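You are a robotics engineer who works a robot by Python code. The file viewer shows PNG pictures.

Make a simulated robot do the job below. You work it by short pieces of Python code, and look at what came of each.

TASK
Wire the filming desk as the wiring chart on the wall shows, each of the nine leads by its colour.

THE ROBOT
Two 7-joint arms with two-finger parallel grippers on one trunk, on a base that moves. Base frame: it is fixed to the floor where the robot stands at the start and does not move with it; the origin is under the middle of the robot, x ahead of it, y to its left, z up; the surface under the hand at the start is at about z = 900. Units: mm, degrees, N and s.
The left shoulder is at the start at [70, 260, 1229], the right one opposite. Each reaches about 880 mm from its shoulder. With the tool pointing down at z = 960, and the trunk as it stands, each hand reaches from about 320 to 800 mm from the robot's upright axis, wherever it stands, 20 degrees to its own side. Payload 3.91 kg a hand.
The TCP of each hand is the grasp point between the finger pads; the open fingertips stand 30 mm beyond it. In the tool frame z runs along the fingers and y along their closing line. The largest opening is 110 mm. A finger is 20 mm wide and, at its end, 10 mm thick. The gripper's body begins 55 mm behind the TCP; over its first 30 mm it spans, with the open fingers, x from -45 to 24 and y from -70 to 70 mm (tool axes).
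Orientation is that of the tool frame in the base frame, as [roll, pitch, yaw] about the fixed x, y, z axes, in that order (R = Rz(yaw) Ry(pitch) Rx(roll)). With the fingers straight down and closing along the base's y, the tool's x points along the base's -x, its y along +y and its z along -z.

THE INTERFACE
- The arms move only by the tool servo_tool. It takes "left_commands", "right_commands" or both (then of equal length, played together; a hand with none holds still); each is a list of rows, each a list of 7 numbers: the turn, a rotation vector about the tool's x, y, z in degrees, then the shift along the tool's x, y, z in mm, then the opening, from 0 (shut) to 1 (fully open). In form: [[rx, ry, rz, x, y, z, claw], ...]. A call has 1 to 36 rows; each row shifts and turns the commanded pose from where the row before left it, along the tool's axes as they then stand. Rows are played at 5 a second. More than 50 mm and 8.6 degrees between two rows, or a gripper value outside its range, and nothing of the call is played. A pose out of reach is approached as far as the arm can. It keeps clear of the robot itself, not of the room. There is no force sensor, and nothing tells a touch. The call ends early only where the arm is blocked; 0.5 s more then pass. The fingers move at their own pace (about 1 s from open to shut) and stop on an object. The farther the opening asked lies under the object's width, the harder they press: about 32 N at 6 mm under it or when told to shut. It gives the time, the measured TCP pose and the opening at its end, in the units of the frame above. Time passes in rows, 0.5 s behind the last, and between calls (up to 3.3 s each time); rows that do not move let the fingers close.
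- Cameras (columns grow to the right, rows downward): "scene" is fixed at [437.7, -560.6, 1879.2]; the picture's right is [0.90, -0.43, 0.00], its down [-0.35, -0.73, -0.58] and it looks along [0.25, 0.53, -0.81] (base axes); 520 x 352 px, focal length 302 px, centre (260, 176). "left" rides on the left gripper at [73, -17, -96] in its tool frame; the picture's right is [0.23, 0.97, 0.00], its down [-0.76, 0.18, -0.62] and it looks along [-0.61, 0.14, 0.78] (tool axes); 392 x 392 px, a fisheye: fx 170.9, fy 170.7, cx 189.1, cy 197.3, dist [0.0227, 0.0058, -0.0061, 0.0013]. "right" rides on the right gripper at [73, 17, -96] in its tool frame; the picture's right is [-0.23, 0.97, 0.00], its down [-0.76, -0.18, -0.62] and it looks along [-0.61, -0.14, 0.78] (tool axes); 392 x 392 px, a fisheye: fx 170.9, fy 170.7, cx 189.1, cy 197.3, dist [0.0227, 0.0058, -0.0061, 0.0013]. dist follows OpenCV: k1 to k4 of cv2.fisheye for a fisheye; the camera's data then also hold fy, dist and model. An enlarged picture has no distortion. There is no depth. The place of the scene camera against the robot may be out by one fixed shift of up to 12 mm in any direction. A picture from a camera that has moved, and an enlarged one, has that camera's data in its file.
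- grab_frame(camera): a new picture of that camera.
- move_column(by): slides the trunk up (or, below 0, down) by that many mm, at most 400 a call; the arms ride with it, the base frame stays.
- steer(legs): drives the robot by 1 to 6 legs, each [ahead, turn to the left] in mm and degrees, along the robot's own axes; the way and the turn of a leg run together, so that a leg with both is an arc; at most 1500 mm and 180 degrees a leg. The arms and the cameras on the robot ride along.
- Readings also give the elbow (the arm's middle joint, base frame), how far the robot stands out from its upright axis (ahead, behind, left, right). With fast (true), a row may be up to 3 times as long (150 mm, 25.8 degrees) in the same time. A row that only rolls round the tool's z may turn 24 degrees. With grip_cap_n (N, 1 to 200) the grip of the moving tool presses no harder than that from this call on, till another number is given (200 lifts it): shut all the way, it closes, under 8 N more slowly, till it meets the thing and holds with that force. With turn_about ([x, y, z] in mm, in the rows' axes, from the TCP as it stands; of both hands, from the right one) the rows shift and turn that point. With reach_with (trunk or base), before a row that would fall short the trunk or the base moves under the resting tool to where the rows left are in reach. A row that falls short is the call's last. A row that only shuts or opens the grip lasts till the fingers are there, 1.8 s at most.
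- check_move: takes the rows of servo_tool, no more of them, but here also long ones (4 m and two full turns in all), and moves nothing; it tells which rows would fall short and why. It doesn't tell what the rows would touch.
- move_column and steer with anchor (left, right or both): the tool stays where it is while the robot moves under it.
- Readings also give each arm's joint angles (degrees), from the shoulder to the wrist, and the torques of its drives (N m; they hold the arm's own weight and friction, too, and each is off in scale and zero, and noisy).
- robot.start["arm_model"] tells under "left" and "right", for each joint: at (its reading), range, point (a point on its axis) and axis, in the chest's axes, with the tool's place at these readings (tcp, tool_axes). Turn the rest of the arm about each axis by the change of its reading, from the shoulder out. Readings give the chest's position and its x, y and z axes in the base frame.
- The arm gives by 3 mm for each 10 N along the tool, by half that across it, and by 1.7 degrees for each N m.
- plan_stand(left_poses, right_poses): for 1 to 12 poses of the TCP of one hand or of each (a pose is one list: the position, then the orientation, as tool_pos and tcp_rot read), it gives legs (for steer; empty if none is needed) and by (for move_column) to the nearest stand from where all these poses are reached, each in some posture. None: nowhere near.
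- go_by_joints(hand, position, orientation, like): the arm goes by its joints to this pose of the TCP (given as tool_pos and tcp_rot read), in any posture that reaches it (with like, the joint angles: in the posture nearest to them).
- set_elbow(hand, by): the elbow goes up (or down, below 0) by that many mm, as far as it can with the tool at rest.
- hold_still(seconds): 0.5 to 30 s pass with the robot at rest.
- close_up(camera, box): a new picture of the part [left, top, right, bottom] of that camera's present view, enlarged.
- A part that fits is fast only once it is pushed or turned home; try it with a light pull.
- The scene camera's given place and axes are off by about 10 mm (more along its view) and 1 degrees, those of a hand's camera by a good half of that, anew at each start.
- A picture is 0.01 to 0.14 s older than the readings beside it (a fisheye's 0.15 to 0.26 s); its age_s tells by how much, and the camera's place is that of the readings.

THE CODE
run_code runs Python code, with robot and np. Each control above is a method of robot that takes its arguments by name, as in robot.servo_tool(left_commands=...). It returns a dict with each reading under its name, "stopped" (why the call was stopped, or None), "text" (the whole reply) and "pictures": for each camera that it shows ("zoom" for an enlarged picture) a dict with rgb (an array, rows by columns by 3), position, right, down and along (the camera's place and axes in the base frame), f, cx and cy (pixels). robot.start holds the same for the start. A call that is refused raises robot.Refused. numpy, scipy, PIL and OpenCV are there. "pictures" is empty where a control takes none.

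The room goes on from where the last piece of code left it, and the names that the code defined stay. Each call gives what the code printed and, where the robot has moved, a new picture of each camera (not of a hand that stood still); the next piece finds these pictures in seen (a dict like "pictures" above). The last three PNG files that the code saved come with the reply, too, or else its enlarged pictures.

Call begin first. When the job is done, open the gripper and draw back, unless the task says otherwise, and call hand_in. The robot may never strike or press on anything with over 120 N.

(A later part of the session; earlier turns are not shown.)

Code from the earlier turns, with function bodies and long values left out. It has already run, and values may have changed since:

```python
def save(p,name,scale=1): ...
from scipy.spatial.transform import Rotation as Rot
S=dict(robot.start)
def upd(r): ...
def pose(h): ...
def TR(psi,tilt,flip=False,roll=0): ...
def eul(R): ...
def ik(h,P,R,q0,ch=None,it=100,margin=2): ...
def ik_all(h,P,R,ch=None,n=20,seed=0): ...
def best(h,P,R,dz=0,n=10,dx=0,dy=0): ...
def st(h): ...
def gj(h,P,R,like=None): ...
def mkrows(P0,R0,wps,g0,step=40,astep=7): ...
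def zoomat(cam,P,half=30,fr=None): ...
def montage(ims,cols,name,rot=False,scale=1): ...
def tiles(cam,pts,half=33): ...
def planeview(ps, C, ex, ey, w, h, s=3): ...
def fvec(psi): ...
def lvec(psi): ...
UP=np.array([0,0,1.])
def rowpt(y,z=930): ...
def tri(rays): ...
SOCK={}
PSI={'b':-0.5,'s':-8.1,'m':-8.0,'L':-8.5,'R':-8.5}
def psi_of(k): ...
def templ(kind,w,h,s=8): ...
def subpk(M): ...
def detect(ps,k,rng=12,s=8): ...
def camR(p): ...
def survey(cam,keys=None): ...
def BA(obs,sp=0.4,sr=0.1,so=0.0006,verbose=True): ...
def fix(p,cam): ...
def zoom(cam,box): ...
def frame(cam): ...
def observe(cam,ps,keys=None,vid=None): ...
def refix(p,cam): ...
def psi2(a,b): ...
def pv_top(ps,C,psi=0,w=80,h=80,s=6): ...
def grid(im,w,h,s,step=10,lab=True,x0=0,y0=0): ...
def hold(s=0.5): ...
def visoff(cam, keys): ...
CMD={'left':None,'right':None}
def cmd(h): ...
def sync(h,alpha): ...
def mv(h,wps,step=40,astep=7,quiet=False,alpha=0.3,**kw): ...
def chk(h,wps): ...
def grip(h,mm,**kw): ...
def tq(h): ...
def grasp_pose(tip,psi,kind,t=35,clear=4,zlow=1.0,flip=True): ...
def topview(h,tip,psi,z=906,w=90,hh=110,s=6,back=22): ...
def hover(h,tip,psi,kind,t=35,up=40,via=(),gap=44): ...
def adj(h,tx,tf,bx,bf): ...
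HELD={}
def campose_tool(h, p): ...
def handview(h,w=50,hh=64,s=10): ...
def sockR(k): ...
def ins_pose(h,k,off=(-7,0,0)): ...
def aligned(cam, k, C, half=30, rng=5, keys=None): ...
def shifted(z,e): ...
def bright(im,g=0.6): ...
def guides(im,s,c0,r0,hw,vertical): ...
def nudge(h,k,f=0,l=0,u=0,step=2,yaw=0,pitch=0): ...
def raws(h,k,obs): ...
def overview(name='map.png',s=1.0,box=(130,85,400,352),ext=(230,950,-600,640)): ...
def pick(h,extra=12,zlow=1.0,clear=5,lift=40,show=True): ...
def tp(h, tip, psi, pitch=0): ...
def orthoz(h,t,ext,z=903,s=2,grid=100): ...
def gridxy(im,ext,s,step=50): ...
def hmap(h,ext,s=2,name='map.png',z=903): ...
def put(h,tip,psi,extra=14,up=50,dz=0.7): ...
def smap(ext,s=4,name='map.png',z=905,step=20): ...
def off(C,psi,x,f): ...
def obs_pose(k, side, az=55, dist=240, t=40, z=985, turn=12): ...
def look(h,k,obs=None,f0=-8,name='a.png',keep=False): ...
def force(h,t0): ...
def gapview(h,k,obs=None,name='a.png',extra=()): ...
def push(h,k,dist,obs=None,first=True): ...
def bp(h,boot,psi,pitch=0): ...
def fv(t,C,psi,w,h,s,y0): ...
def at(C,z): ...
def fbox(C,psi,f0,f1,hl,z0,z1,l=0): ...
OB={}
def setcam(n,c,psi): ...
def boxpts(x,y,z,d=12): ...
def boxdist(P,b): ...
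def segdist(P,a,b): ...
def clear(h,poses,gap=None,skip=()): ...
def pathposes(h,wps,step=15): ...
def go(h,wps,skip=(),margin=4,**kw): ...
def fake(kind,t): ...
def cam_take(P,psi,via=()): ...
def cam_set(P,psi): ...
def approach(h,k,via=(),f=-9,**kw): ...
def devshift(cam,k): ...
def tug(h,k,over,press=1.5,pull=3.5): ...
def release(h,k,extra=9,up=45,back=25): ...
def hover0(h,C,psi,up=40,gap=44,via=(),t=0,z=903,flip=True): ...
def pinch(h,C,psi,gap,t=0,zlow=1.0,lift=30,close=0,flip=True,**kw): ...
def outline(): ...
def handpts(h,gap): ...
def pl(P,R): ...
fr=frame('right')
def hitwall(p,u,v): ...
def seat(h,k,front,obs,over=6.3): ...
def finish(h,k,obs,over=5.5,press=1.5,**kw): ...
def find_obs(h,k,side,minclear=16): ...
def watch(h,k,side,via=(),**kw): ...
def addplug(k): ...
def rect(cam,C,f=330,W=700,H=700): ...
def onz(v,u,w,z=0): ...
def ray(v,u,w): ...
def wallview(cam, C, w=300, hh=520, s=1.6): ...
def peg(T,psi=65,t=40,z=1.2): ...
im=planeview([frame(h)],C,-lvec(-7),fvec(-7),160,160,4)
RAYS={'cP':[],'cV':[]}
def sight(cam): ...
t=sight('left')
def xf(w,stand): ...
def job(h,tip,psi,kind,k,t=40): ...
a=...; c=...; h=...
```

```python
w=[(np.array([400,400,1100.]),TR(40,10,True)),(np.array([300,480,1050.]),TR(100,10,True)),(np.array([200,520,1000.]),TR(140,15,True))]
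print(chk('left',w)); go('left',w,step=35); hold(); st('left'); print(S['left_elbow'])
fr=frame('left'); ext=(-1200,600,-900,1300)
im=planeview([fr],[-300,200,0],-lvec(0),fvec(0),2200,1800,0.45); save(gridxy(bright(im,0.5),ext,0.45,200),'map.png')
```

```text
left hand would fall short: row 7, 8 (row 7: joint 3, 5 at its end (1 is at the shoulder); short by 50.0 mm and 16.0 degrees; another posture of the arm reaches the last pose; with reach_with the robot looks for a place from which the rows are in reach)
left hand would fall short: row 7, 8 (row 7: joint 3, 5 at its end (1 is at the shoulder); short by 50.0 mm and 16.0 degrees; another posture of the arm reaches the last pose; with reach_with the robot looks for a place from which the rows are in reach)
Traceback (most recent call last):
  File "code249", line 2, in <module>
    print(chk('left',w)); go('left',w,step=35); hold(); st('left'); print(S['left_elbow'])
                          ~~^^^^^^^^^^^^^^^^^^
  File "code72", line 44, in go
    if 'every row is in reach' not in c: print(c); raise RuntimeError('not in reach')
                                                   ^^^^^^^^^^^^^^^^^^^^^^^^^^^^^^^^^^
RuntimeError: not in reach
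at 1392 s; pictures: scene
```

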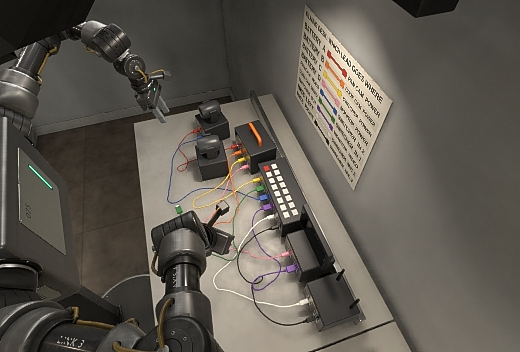

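```python
go('left',w[:2],step=35); hold(); st('left'); print(S['left_elbow'])
fr=frame('left'); ext=(-1200,600,-900,1300)
im=planeview([fr],[-300,200,0],-lvec(0),fvec(0),2200,1800,0.45); save(gridxy(bright(im,0.5),ext,0.45,200),'map.png')
```

```text
left [ 300.3  479.5 1049.6] [-179.8  -10.1   99.8] gap 44.2 q [128.7, 77.3, -141.1, 135.3, -84.3, -7.9, 64.2]
[163.7, 604.4, 1372.0]
at 1397 s; pictures: scene, left, map.png
```

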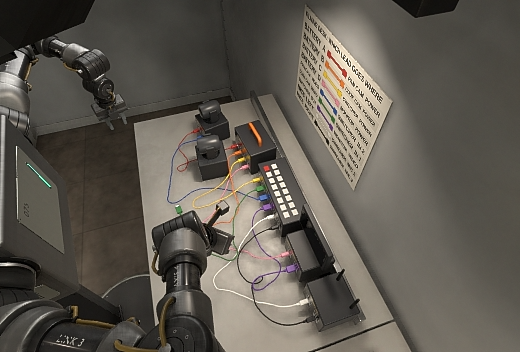

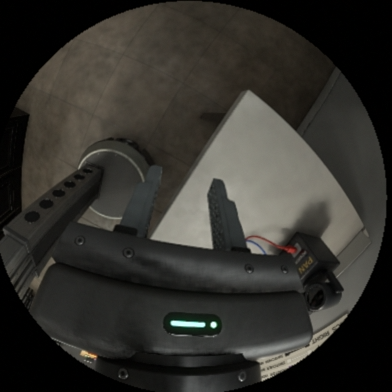

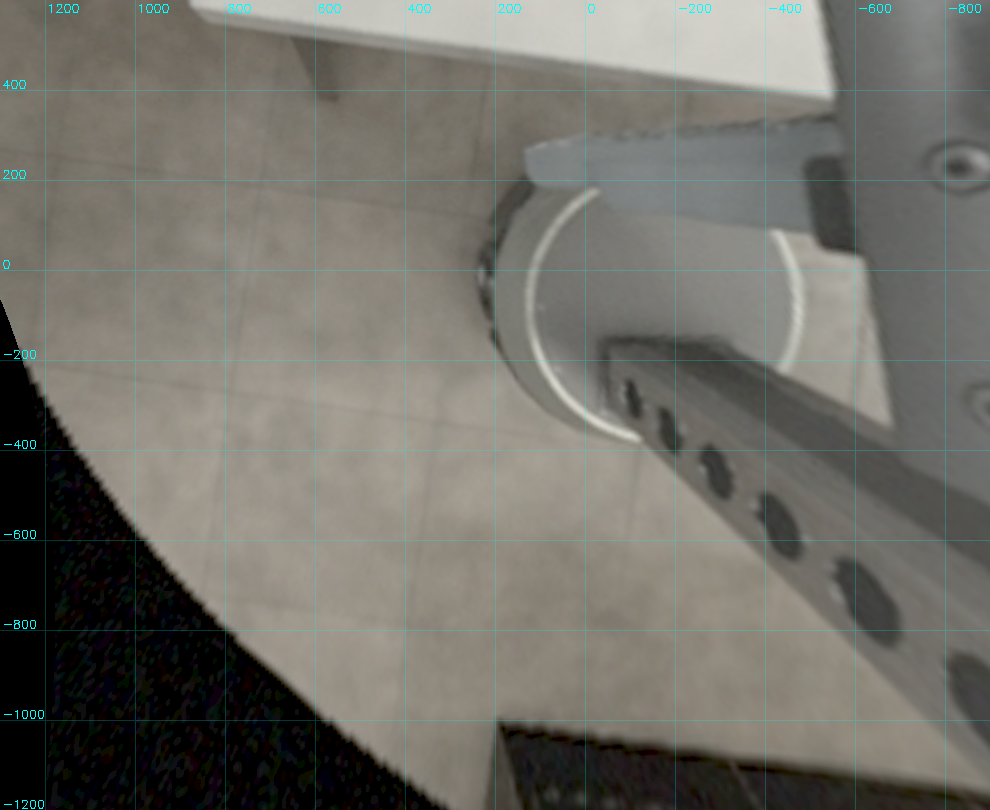

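```python
go('left',[w[0],(np.array([480,250,1170.]),TR(-35,20,True),0.15)],step=35)
r=upd(robot.steer(legs=[[-100,0],[0,24.5]])); CMD['left']=CMD['right']=None; hold(); print(r['stopped'],S['robot x, y, heading']); st('left'); st('right'); print(S['left_elbow'],S['right_elbow'])
go('right',[(np.array([440,90,1050.]),TR(45,45,True))]); hold(); t=sight('right')
for k in RAYS: print(k,tri(RAYS[k]))
```

```text
None [-96.7, -20.8, 24.5]
left [ 225.4  421.2 1168.6] [180.  -20.2 -10.7] gap 17.1 q [124.8, 48.9, -118.5, 128.3, -60.1, 3.0, -46.8]
right [ 413.6   11.8 1128.2] [-179.9  -30.2   64.4] gap 16.2 q [115.7, 40.6, -118.5, 132.9, -48.7, -15.9, -42.7]
[-48.7, 580.4, 1467.4] [423.8, -317.1, 1445.3]
right cP [-1.1 -5.6  7.1] 0.91 0.98
right cV [-0.8 -4.   6.8] 0.9 0.99
cP (array([536.42, 234.63, 939.13]), array([0.22, 0.22]))
cV (array([526.78, 185.44, 939.22]), array([0.2, 0.2]))
at 1407 s; pictures: scene, right, left, 4394_zoom.png, 4395_zoom.png
```

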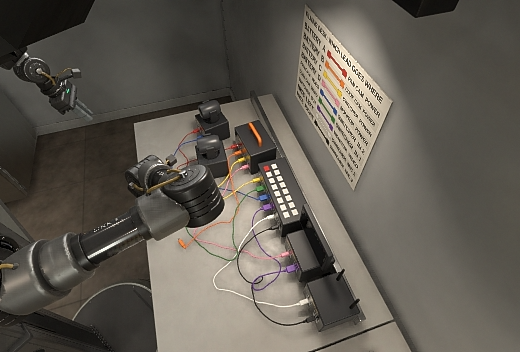

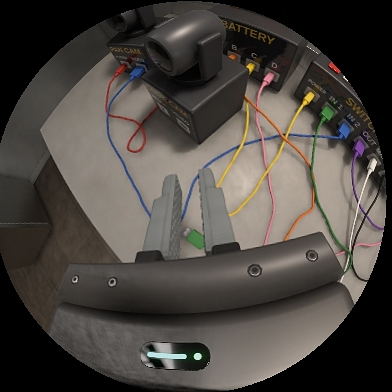

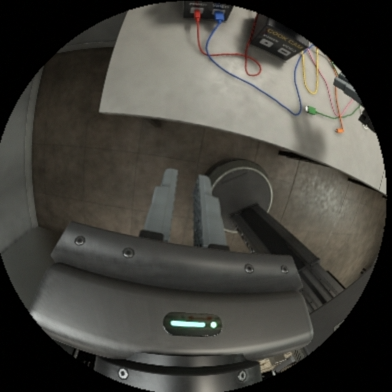

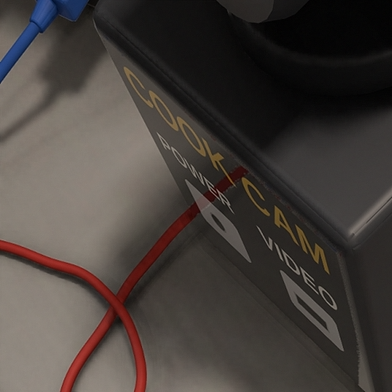

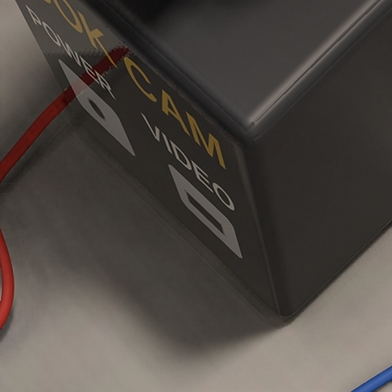

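```python
for k in RAYS: SOCK[k]=tri(RAYS[k])[0]
PSI['c']=-11.1; setcam('cook',[585.6,199.4],-11.1)
hover('right',[365,-36],102,'dc',t=40,via=[(np.array([410,-30,1060.]),TR(80,35,True))]); st('right')
```

```text
right [373.2 -84.1 969.6] [179.9 -39.8 101.9] gap 43.9 q [85.5, 64.0, -122.0, 122.7, -23.4, -1.6, -120.7]
at 1410 s; pictures: scene, right, top.png
```

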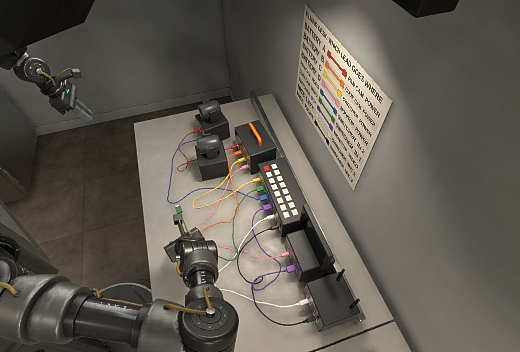

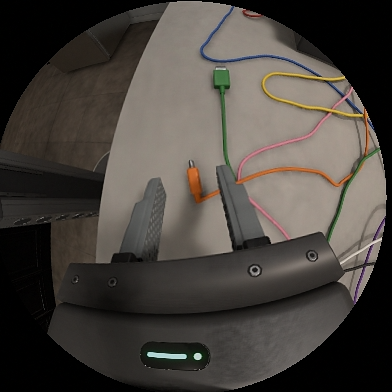

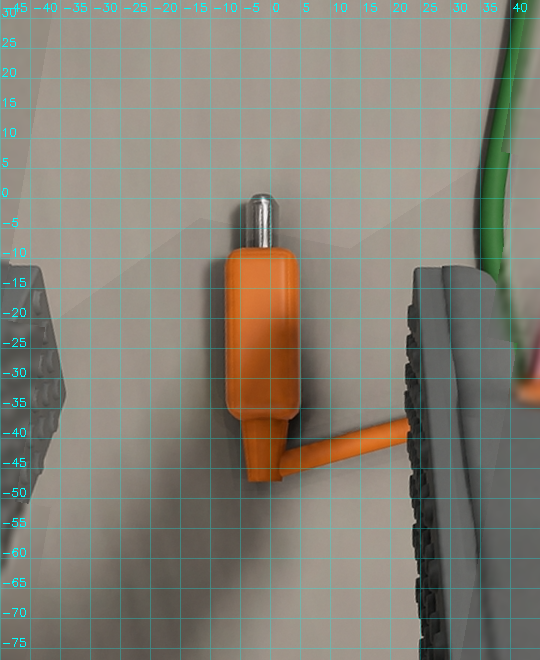

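```python
h='right'
adj(h,-1.3,0.8,-0.9,-47)
pick(h,extra=10,clear=5.5,show=False,lift=65)
go(h,[bp(h,[400,20,990],80),bp(h,[420,110,995],50)],step=18); hold()
a=zoomat('left',[450,120,950],50); b=zoom('scene',[150,130,290,260]); montage([bright(a['rgb']),bright(b['rgb'])],2,'a.png',scale=1.8)
```

```text
picked; err at grasp [-0.62 -0.55  1.39] gap 10.5
at 1420 s; pictures: scene, right, a.png
```

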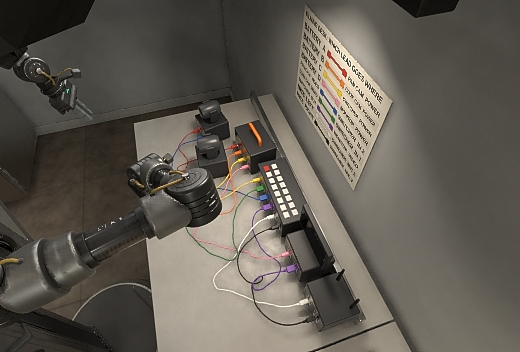

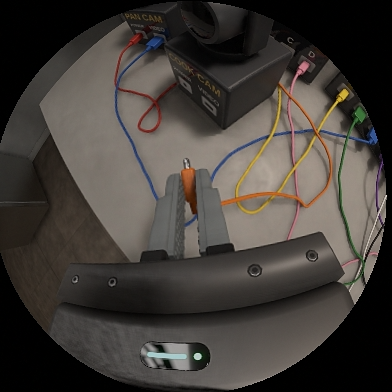

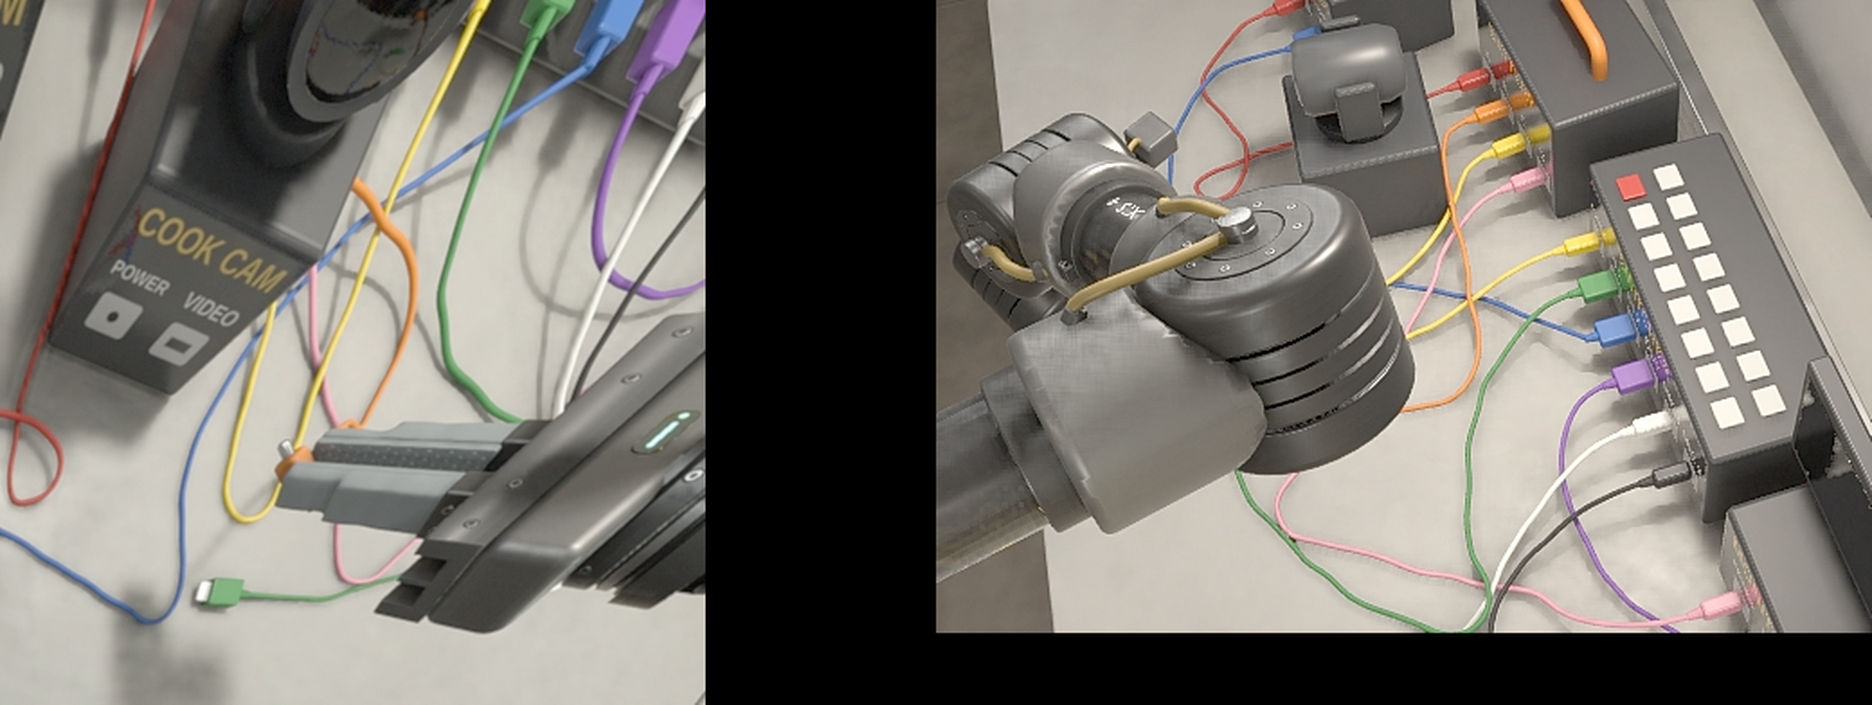

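```python
h='right'
for via in ([bp(h,[385,190,965],35),bp(h,[395,245,955],12),bp(h,[430,252,948],-3)],[bp(h,[400,190,965],35),bp(h,[415,240,955],15),bp(h,[440,250,948],-3)]):
    c=chk(h,via+[ins_pose(h,'cP',(-28,0,6)),ins_pose(h,'cP',(15,0,0))]); print(c[:150])
    if 'every row' in c: break
approach(h,'cP',via=via); st(h)
w=find_obs('left','cP',1); print(w[0],eul(w[1]))
```

```text
every row is in reach
right [485.9 245.2 963.1] [-179.9  -39.8  -10.9] gap 10.5 q [81.3, -22.4, -117.8, 40.6, -76.6, -26.1, 14.2]
[481.59 519.39 980.  ] [180.0, -55.0, -39.10000000000001]
at 1424 s; pictures: scene, right
```

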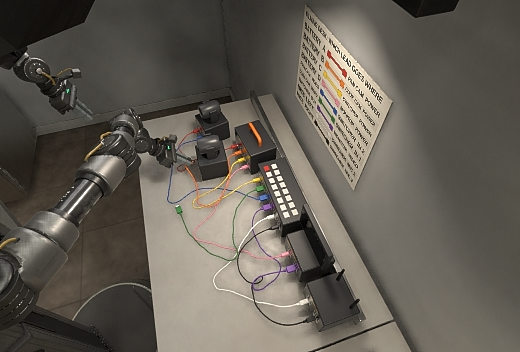

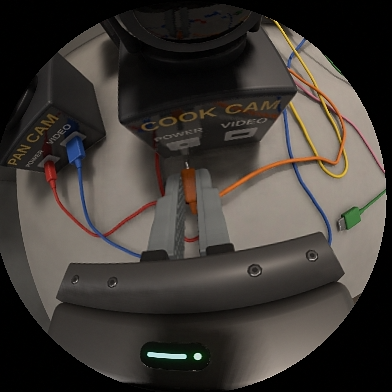

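```python
watch('left','cP',1,via=[(np.array([380,500,1100.]),TR(-30,40,True))]); print(S['left_elbow'])
o=look('right','cP','left')
save(bright(zoomat('left',[490,220,935],30)['rgb']),'b.png',2)
```

```text
watch from [481.59 519.39 980.  ] [180.0, -55.0, -39.10000000000001]
[105.0, 517.7, 1235.7]
right det shift [-0.91  0.25 -0.3 ] scores 0.89 0.92 cam at [-51. -16. 142.] 
left det shift [ 0.01  0.19 -0.33] scores 0.89 0.98 cam at [-132.  298.  166.] u_true=u_seen+0.56*l
at 1428 s; pictures: scene, left, a.png, b.png
```

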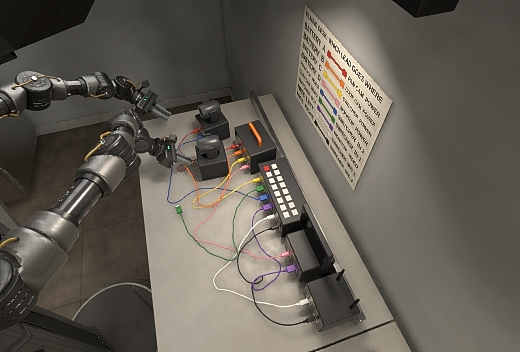

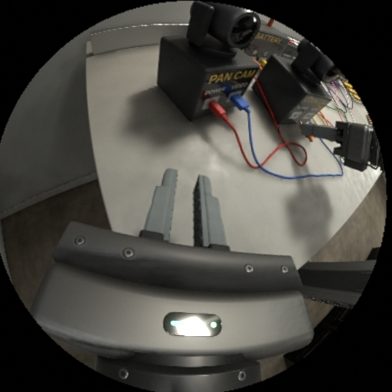

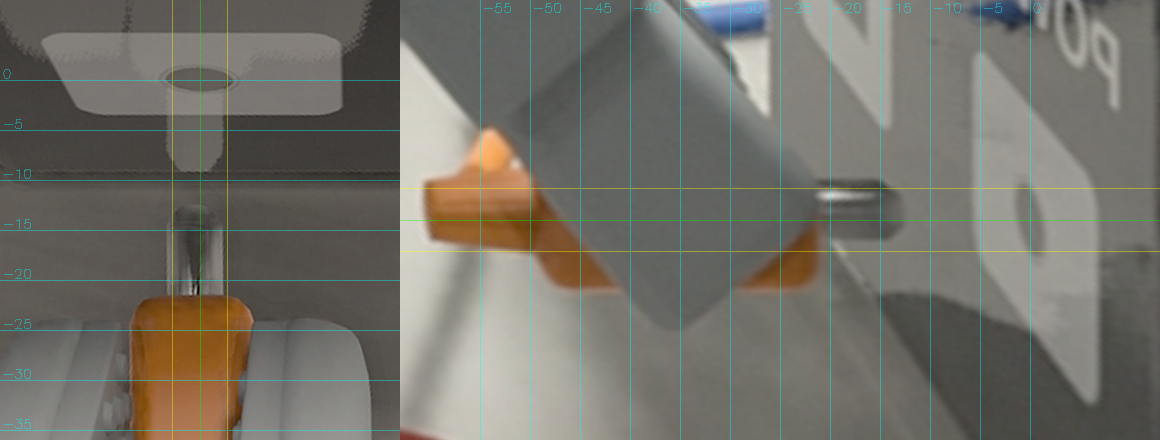

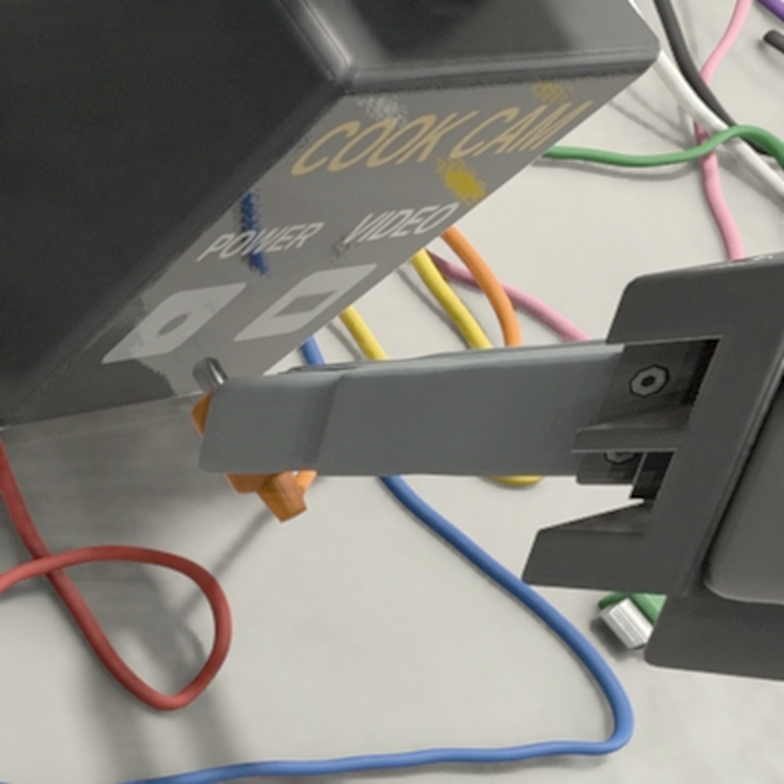

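```python
nudge('right','cP',f=8,l=-0.1,u=-1.1)
o=look('right','cP','left')
```

```text
right det shift [0.41 1.33 0.29] scores 0.89 0.93 cam at [-44. -17. 141.] 
left det shift [-0.02 -0.   -0.01] scores 0.83 0.90 cam at [-132.  298.  166.] u_true=u_seen+0.56*l
at 1429 s; pictures: scene, right, a.png
```

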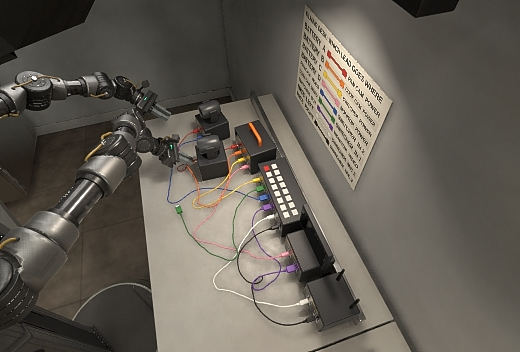

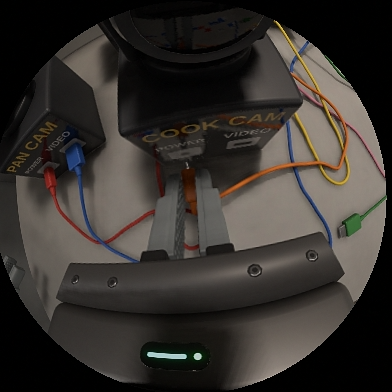

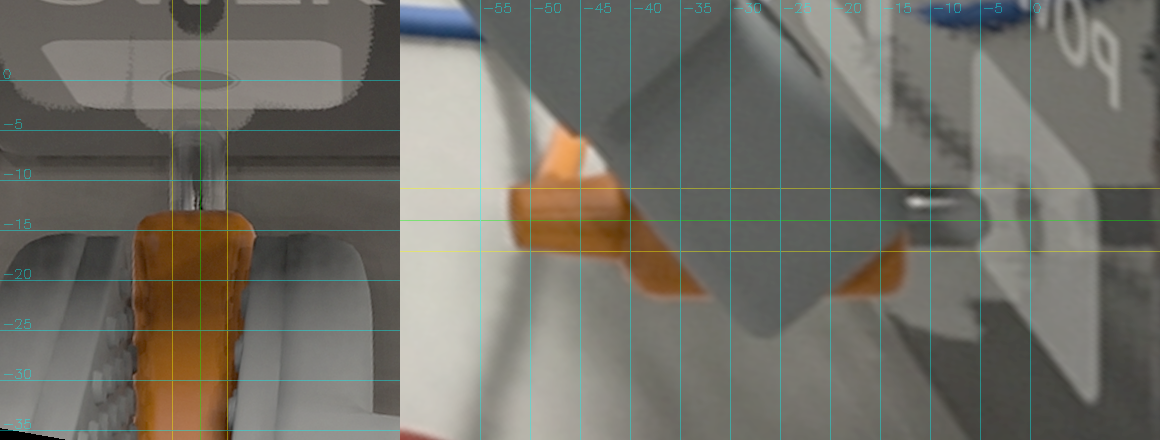

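```python
nudge('right','cP',u=-0.2)
seat('right','cP',13.1,'left',over=5.8)
```

```text
right at [506.  241.7 962.9] err [-4.05  1.77  0.79] rot err [0.12 0.86 0.23] gap 10.5
lag [-4.22  0.98  0.79] force [ 5.77 -2.62  4.73]
right at [508.7 242.5 964. ] err [-4.29  3.15  1.89] rot err [0.35 0.82 0.52] gap 10.5
lag [-4.82  2.27  1.89] force [ 5.29 -3.62  4.26]
at 1434 s; pictures: scene, right, a.png
```

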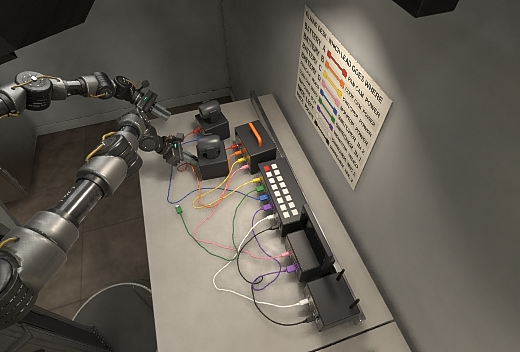

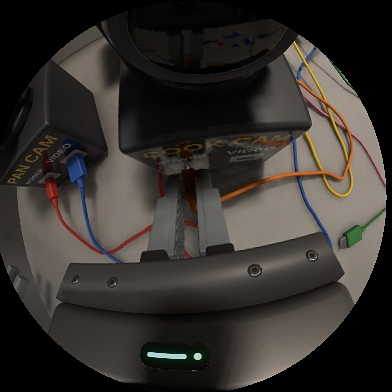

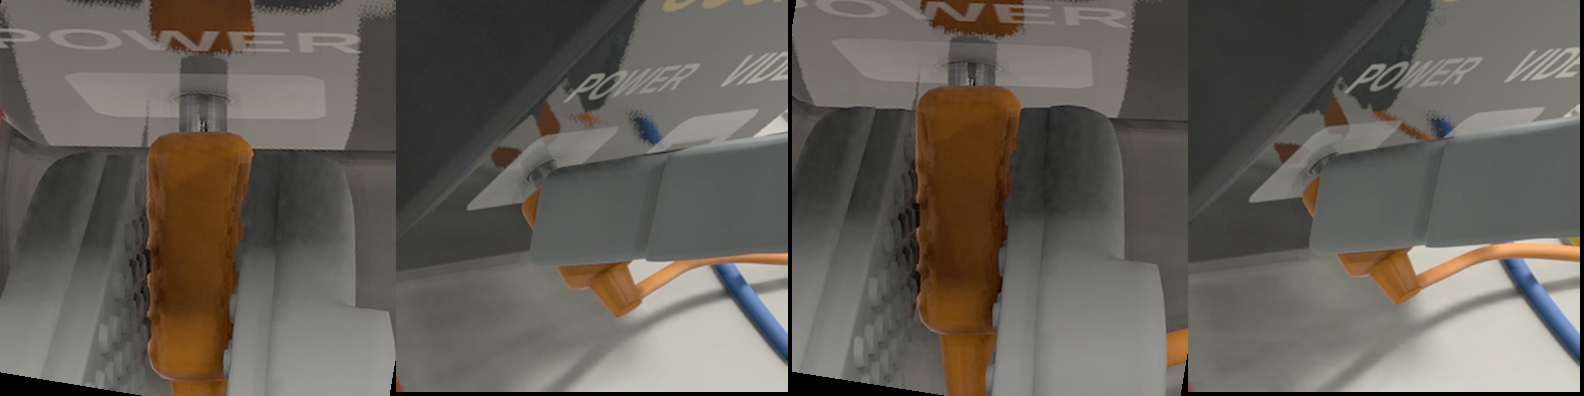

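```python
nudge('right','cP',f=-4.5,l=0.8,u=0.3); print(pose('right')[0]-cmd('right')[0])
for cam in ('left','right'):
    t=tiles(cam,[SOCK['cV']]); X,sc,sc2=detect(t,'cV'); o=t[0]['position']; Xz=o+(X-o)*(SOCK['cV'][2]-o[2])/(X-o)[2]
    print(cam,'cV shift f,l',(sockR('cV').T@(Xz-SOCK['cV'])).round(1),round(float(sc2),2))
def presspose(T,psi,t,dz=0):
    R=TR(psi,t,True); return np.array([T[0],T[1],T[2]+dz+10*np.sin(np.radians(t))])-R[:,2]*30+fvec(psi)*10*np.cos(np.radians(t)),R
c=np.array([588,199,1082.]); res=[]
for fo in (-5,10):
  for psi in (-15,-30,-45,-60,-75):
    for t in (20,30,40,50,60):
        P,R=presspose(c+fvec(-11)*fo,psi,t)
        cl=clear('left',[(P,R),(P+UP*30,R)],0,skip=('cookhead',))[0]
        if cl[0]>6:
            ok=chk('left',[(np.array([450,450,1150.]),TR(-35,40,True)),(P+UP*40,R),(P-UP*6,R)])
            print(fo,psi,t,cl[:3],'ok' if 'every row' in ok else ok[27:130])
```

```text
[-0.23  1.5   1.29]
left cV shift f,l [3.8 3.6 0. ] 0.34
right cV shift f,l [1.6 1.6 0. ] 0.87
-5 -15 20 (14.0, 'finger', 'cookyoke') ok
-5 -15 30 (14.0, 'finger', 'cookyoke') ok
-5 -30 20 (14.0, 'finger', 'cookyoke') ok
-5 -30 30 (14.0, 'finger', 'cookyoke') ok
-5 -45 20 (14.0, 'finger', 'cookyoke') ok
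-5 -45 30 (14.0, 'finger', 'cookyoke') ok
-5 -60 20 (14.0, 'finger', 'cookyoke')  row 4, 5 (row 4: joint 3 at its end (1 is at the shoulder); short by 18.0 mm and 2.0 degrees; no clear
-5 -60 30 (14.0, 'finger', 'cookyoke') ok
-5 -60 40 (7.2, 'body', 'otherhand') ok
-5 -75 20 (14.0, 'finger', 'cookyoke')  row 4, 5 (row 4: joint 3 at its end (1 is at the shoulder); short by 39.0 mm and 6.0 degrees; no clear
-5 -75 30 (14.0, 'finger', 'cookyoke')  row 4, 5 (row 4: joint 3 at its end (1 is at the shoulder); short by 16.0 mm and 2.0 degrees; no clear
-5 -75 40 (8.9, 'body', 'otherhand')  row 4, 5 (row 4: the arm is stretched; short by 10.0 mm and 1.0 degrees; no clear posture reaches the 
10 -15 20 (14.0, 'finger', 'cookyoke')  row 4, 5 (row 4: joint 2, 3 at its end (1 is at the shoulder); short by 8.0 mm and 1.0 degrees; anothe
10 -15 30 (14.0, 'finger', 'cookyoke') ok
10 -15 40 (12.0, 'body', 'otherhand') ok
10 -30 20 (14.0, 'finger', 'cookyoke')  row 4, 5 (row 4: joint 2, 3 at its end (1 is at the shoulder); short by 10.0 mm and 1.0 degrees; anoth
10 -30 30 (14.0, 'finger', 'cookyoke') ok
10 -30 40 (10.8, 'body', 'otherhand') ok
10 -45 20 (14.0, 'finger', 'cookyoke')  row 4, 5 (row 4: joint 3 at its end (1 is at the shoulder); short by 22.0 mm and 2.0 degrees; no clear
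10 -45 30 (14.0, 'finger', 'cookyoke') ok
10 -45 40 (14.0, 'finger', 'cookyoke') ok
10 -60 20 (14.0, 'finger', 'cookyoke')  row 4, 5 (row 4: joint 3 at its end (1 is at the shoulder); short by 37.0 mm and 4.0 degrees; no clear
10 -60 30 (14.0, 'finger', 'cookyoke')  row 5 (row 5: joint 3 at its end (1 is at the shoulder); short by 24.0 mm and 1.0 degrees; the last po
10 -60 40 (14.0, 'finger', 'cookyoke') ok
10 -75 20 (14.0, 'finger', 'cookyoke')  row 4, 5 (row 4: joint 3 at its end (1 is at the shoulder); short by 56.0 mm and 8.0 degrees; no clear
10 -75 30 (14.0, 'finger', 'cookyoke')  row 4, 5 (row 4: joint 3 at its end (1 is at the shoulder); short by 37.0 mm and 5.0 degrees; no clear
10 -75 40 (14.0, 'finger', 'cookyoke')  row 4, 5 (row 4: the arm is stretched; short by 30.0 mm and 4.0 degrees; no clear posture reaches the 
10 -75 50 (11.5, 'body', 'otherhand')  row 4, 5 (row 4: the arm is stretched; short by 27.0 mm and 4.0 degrees; no clear posture reaches the 
10 -75 60 (9.1, 'body', 'otherhand')  row 4, 5 (row 4: the arm is stretched; short by 29.0 mm and 5.0 degrees; no clear posture reaches the
at 1435 s; pictures: scene, 4466_zoom.png, 4468_zoom.png
```

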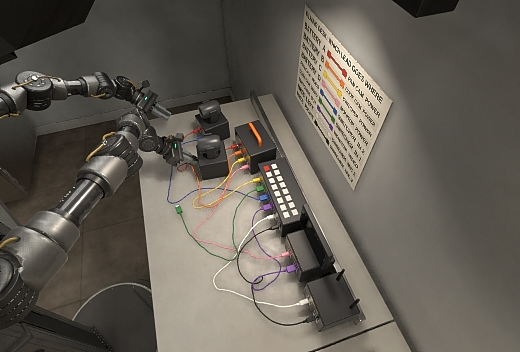

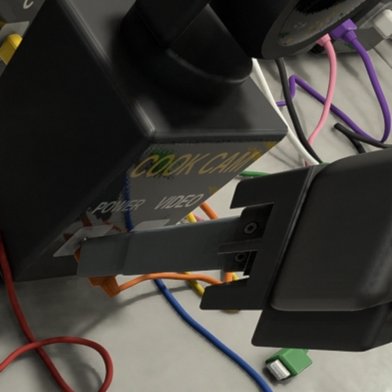

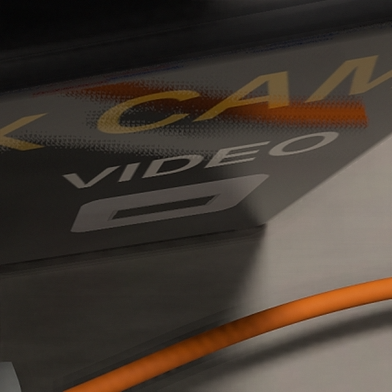

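```python
PSI['c']=-12.6; setcam('cook',[587.8,199.2],-12.6)
SOCK['cV']=SOCK['cV']+sockR('cV')@np.array([1.6,1.4,0]); SOCK['cP']=SOCK['cP']+sockR('cP')@np.array([3.0,1.4,0])
h='left'; T=np.array([588,199.5,1082.]); PP=presspose(T,-20,28)
P,R=cmd(h)
go(h,[(P+UP*90,R,0),(np.array([470,440,1170.]),TR(-35,38,True)),(np.array([560,290,1175.]),TR(-25,30,True)),(PP[0]+UP*35,PP[1])],step=25); hold()
go(h,[(PP[0]+UP*10,PP[1])],step=6,skip=('cookhead',),alpha=0); hold(); st(h)
a=zoomat('scene',T,22); b=zoomat('left',T,50); montage([bright(a['rgb']),bright(b['rgb'])],2,'a.png',scale=1.6)
```

```text
TOO CLOSE [(-27.6, 'wrist', 'soft1', 14), (16.8, 'cam', 'soft1', 12), (35.0, 'finger', 'cookhead', 33), (49.0, 'finger', 'cookyoke', 33)] 34 [ 470.  440. 1170.]
Traceback (most recent call last):
  File "code259", line 5, in <module>
    go(h,[(P+UP*90,R,0),(np.array([470,440,1170.]),TR(-35,38,True)),(np.array([560,290,1175.]),TR(-25,30,True)),(PP[0]+UP*35,PP[1])],step=25); hold()
    ~~^^^^^^^^^^^^^^^^^^^^^^^^^^^^^^^^^^^^^^^^^^^^^^^^^^^^^^^^^^^^^^^^^^^^^^^^^^^^^^^^^^^^^^^^^^^^^^^^^^^^^^^^^^^^^^^^^^^^^^^^^^^^^^^^^^^^^^^
  File "code72", line 47, in go
    if cl[0][0]<margin: print('TOO CLOSE',cl[:4],len(pp),pp[cl[0][3]][0]); raise RuntimeError('clearance')
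                                                                           ^^^^^^^^^^^^^^^^^^^^^^^^^^^^^^^
RuntimeError: clearance
at 1435 s; pictures: scene
```

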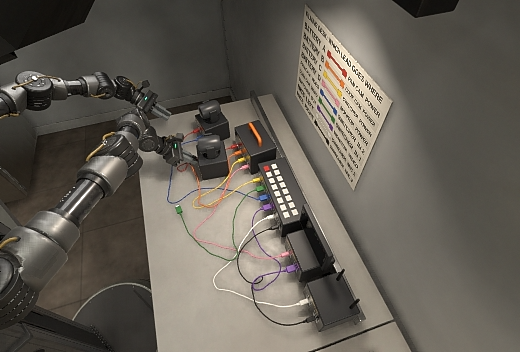

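```python
h='left'; P,R=cmd(h)
go(h,[(P+UP*70,R,0),(np.array([500,420,1130.]),TR(-28,48,True)),(np.array([540,340,1170.]),TR(-22,38,True)),(np.array([565,270,1175.]),TR(-20,30,True)),(PP[0]+UP*35,PP[1])],step=22); hold(); print(S['left_elbow'])
go(h,[(PP[0]+UP*10,PP[1])],step=6,skip=('cookhead',),alpha=0); hold(); st(h)
a=zoomat('scene',T,22); b=zoomat('left',T,50); montage([bright(a['rgb']),bright(b['rgb'])],2,'a.png',scale=1.6)
```

```text
TOO CLOSE [(0.3, 'wrist', 'soft1', 15), (35.0, 'finger', 'cookhead', 31), (47.6, 'body', 'otherhand', 18), (49.0, 'finger', 'cookyoke', 31)] 32 [ 511.43  397.14 1141.43]
Traceback (most recent call last):
  File "code260", line 2, in <module>
    go(h,[(P+UP*70,R,0),(np.array([500,420,1130.]),TR(-28,48,True)),(np.array([540,340,1170.]),TR(-22,38,True)),(np.array([565,270,1175.]),TR(-20,30,True)),(PP[0]+UP*35,PP[1])],step=22); hold(); print(S['left_elbow'])
    ~~^^^^^^^^^^^^^^^^^^^^^^^^^^^^^^^^^^^^^^^^^^^^^^^^^^^^^^^^^^^^^^^^^^^^^^^^^^^^^^^^^^^^^^^^^^^^^^^^^^^^^^^^^^^^^^^^^^^^^^^^^^^^^^^^^^^^^^^^^^^^^^^^^^^^^^^^^^^^^^^^^^^^^^^^^^^^^^^^^^^
  File "code72", line 47, in go
    if cl[0][0]<margin: print('TOO CLOSE',cl[:4],len(pp),pp[cl[0][3]][0]); raise RuntimeError('clearance')
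                                                                           ^^^^^^^^^^^^^^^^^^^^^^^^^^^^^^^
RuntimeError: clearance
at 1435 s; pictures: scene
```

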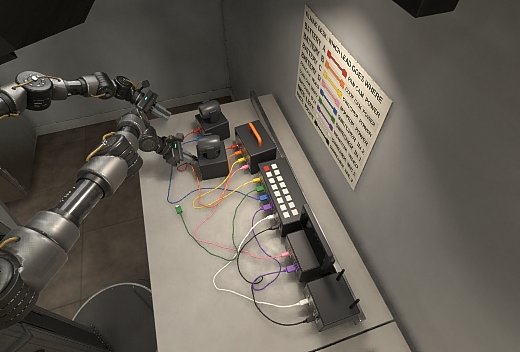

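```python
OB['soft1']=(np.array([580.,580.]),0,200.0,70,1385,1560); OB['soft1b']=(np.array([580.,880.]),0,200.0,230,1310,1560)
h='left'; P,R=cmd(h)
VIA=[(np.array([500,420,1130.]),TR(-28,48,True)),(np.array([540,340,1170.]),TR(-22,38,True)),(np.array([565,270,1175.]),TR(-20,30,True))]
go(h,[(P+UP*70,R,0)]+VIA+[(PP[0]+UP*35,PP[1])],step=22); hold(); print(S['left_elbow'])
go(h,[(PP[0]+UP*10,PP[1])],step=6,skip=('cookhead',),alpha=0); hold(); st(h)
a=zoomat('scene',T,22); b=zoomat('left',T,50); montage([bright(a['rgb']),bright(b['rgb'])],2,'a.png',scale=1.6)
```

```text
[227.9, 292.7, 1397.2]
left [ 582.9  200.5 1125.2] [179.9 -28.  -19.9] gap 0.0 q [99.7, -11.9, -115.4, 42.8, -48.6, 18.4, -67.9]
at 1443 s; pictures: scene, left, a.png
```

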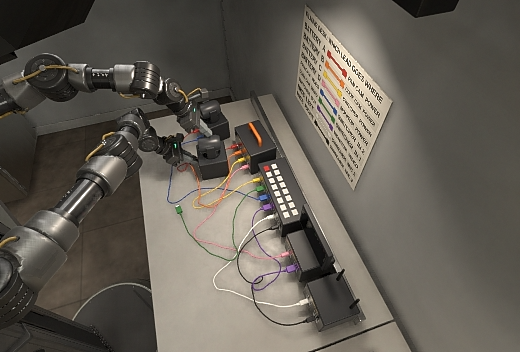

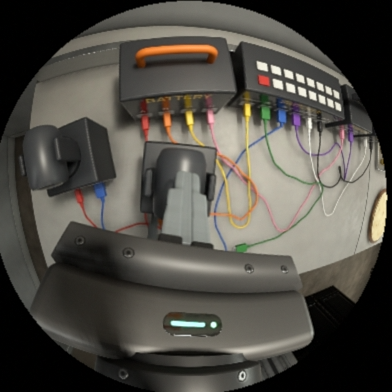

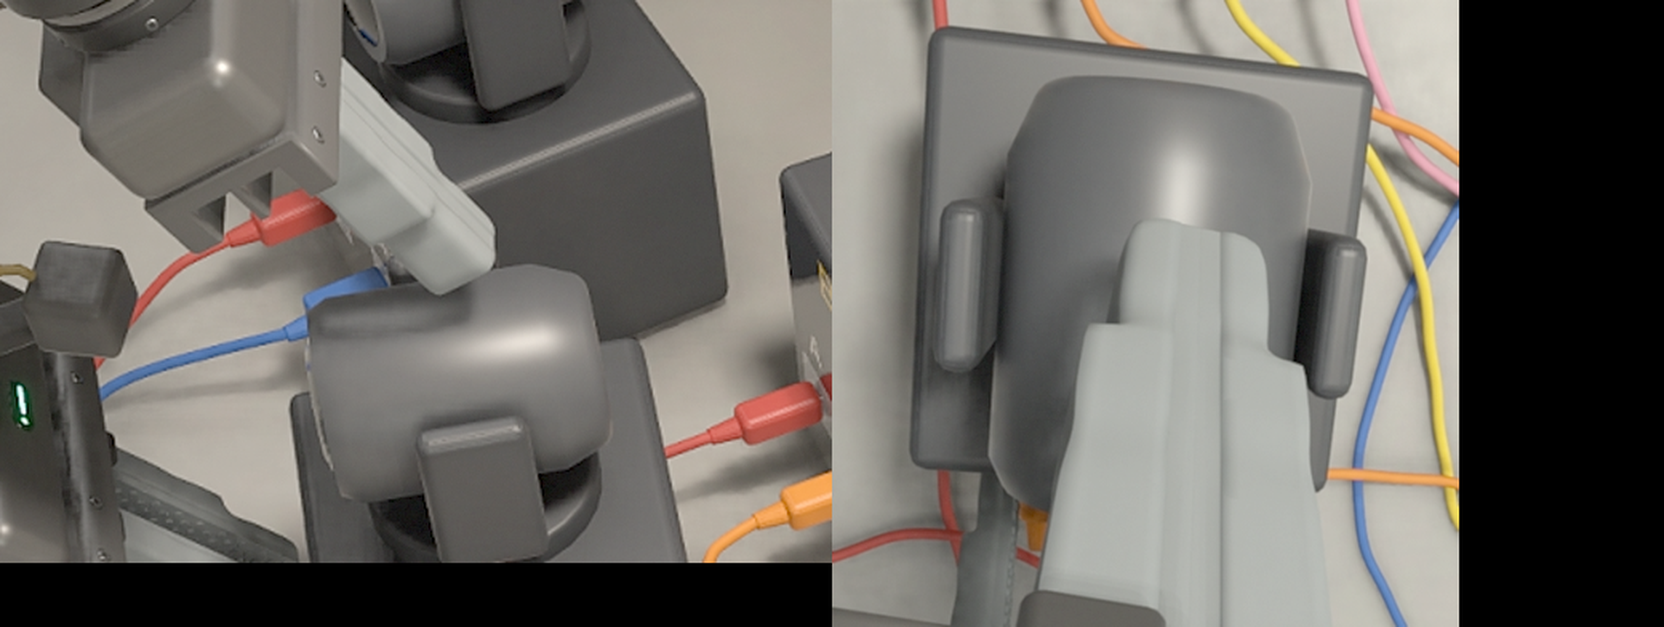

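```python
def presson(h,PP,start=10,F=11):
    mv(h,[(PP[0]+UP*(start-1),PP[1])],step=2,alpha=0,quiet=True); hold(); t0=tq(h)
    for dz in np.arange(start-4,-17,-2.5):
        mv(h,[(PP[0]+UP*dz,PP[1])],step=2.5,alpha=0,quiet=True); hold(); f=force(h,t0); e=pose(h)[0][2]-cmd(h)[0][2]; print(dz,'z lag %.1f'%e,f.round(1))
        if -f[2]>F or e>5.5: return dz
dz=presson('left',PP)
```

```text
6.0 z lag 1.4 [ 0.2 -0.2 -0.1]
3.5 z lag 1.1 [-0.2  0.   0.2]
1.0 z lag 0.9 [-0.2 -0.1  0.3]
-1.5 z lag 1.4 [ 0.2 -0.1 -0. ]
-4.0 z lag 0.9 [ 0.2 -0.3 -0.5]
-6.5 z lag 1.9 [ 0.4 -0.6 -3.1]
left at [ 582.8  199.6 1108.6] err [-0.26 -1.7   4.42] rot err [ 0.05 -0.12  0.05] gap 0.0
-9.0 z lag 4.4 [ 1.  -0.1 -9.3]
left at [ 582.7  199.6 1108.6] err [-0.36 -1.7   6.92] rot err [-0.03 -0.09 -0.1 ] gap 0.0
-11.5 z lag 6.9 [  1.7  -0.4 -13.5]
at 1453 s; pictures: scene, left
```

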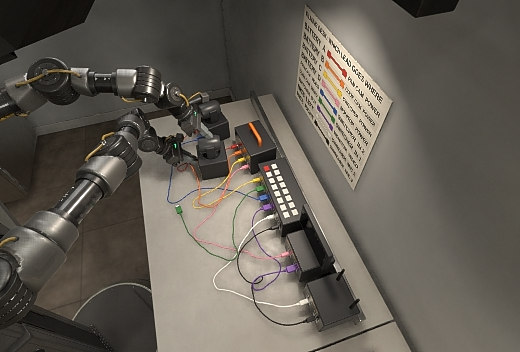

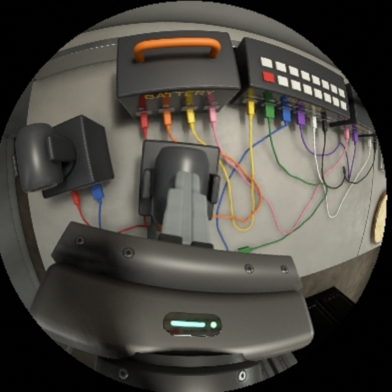

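```python
a=push('right','cP',5.5,None,True); b=push('right','cP',3,None,False); montage(a+b,len(a+b),'a.png',scale=1.5)
```

```text
right at [508.7 242.3 964. ] err [-5.4   2.5   1.59] rot err [0.25 0.74 0.36] gap 10.5
lag [-5.82  1.26  1.59] force [ 8.88 -0.51  2.6 ]
right at [512.3 241.5 962.9] err [-4.73  2.35  0.49] rot err [0.19 0.85 0.5 ] gap 10.5
lag [-5.13  1.27  0.49] force [ 9.81 -0.14  2.71]
at 1456 s; pictures: scene, right, a.png
```

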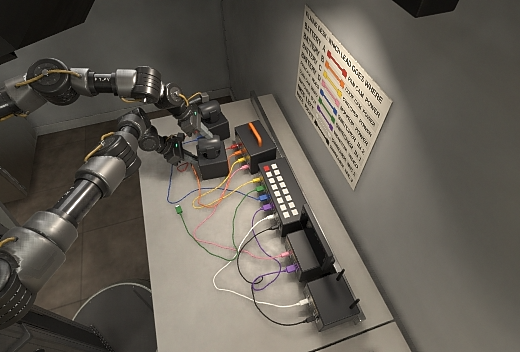

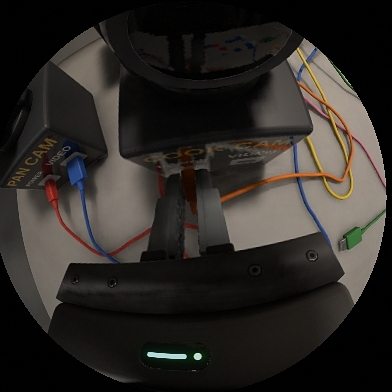

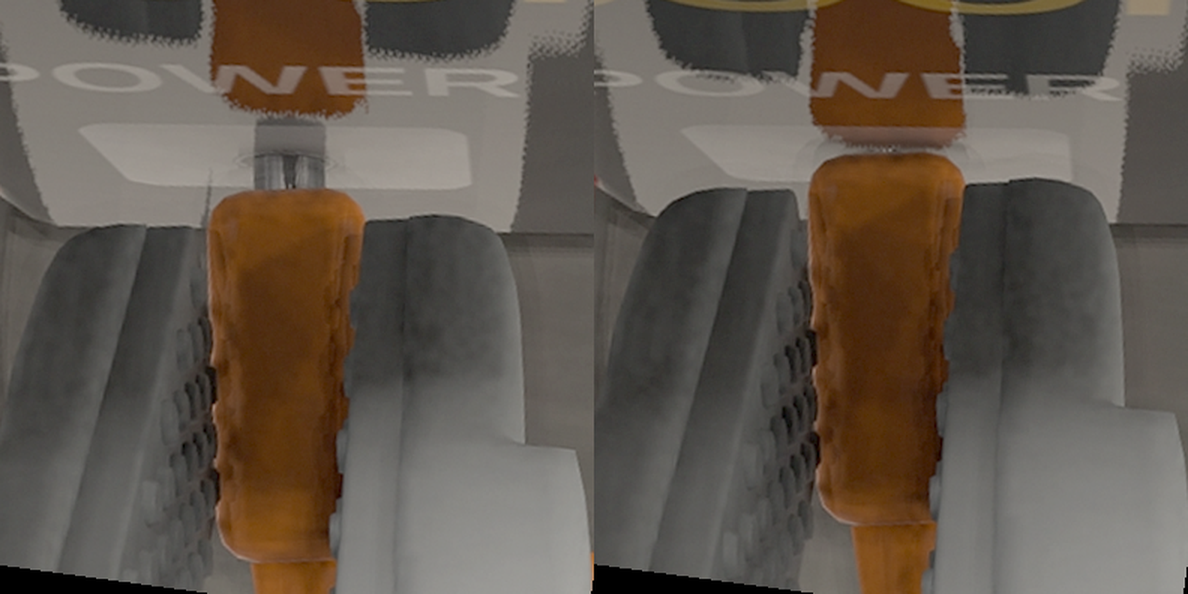

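```python
finish('right','cP',None,over=5.0,press=2.5,extra=9); addplug('cP')
```

```text
right at [512.4 241.5 963. ] err [-7.07  2.9   0.59] rot err [0.25 1.14 0.4 ] gap 10.5
press [12.86 -0.69  3.88] pull [-2.4   0.68  1.17]
near [(4.8, 'finger', 'cook', 0), (6.0, 'cam', 'otherhand', 2)]
at 1463 s; pictures: scene, right, a.png
```

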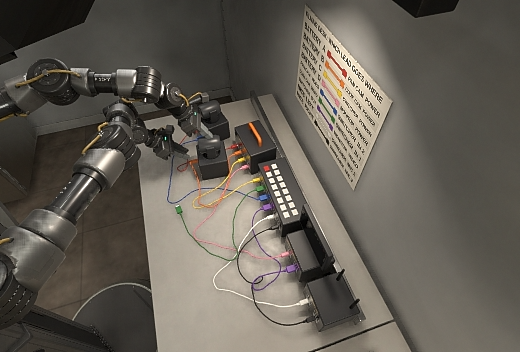

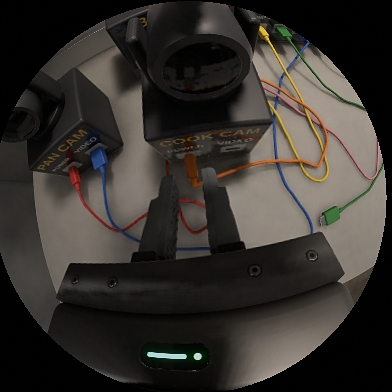

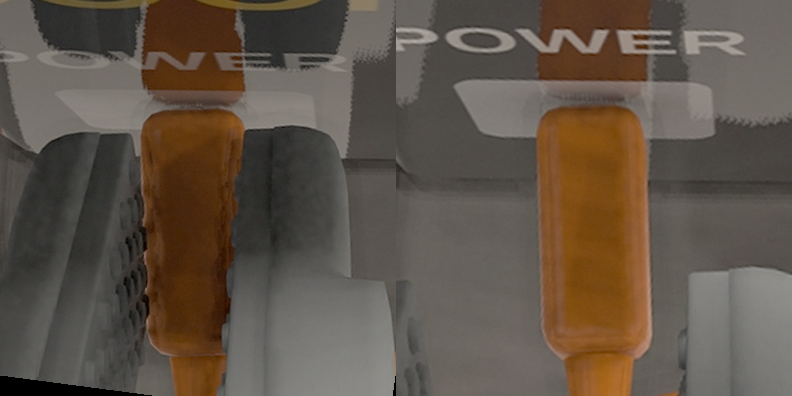

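```python
h='left'
mv(h,[(PP[0]+UP*5,PP[1],None,4),(PP[0]+UP*45,PP[1],None,15)],alpha=0,quiet=True)
go(h,VIA[::-1]+[(np.array([480,500,1050.]),TR(-39,55,True),0.15),(np.array([481.6,500,985.]),TR(-41,55,True))],step=25); hold()
go('right',[(np.array([455,200,1000.]),TR(-5,38,True),0.4)]); hold()
RAYS={'cV':[]}; tl=sight('left'); tr_=sight('right'); print(tri(RAYS['cV']) if len(RAYS['cV'])>1 else None,SOCK['cV'])
zl=zoomat('left',[505,205,930],22); zr=zoomat('right',[495,190,930],55)
montage([bright(zl['rgb']),bright(zr['rgb'])],2,'a.png',scale=2)
```

```text
left cV [0.4 1.6 1.8] 0.91 0.93
right cV [0.4 1.7 0.3] 0.85 0.89
(array([528.75, 188.14, 940.97]), array([0.27, 0.27])) [528.64 186.46 939.22]
at 1472 s; pictures: scene, right, left, a.png
```

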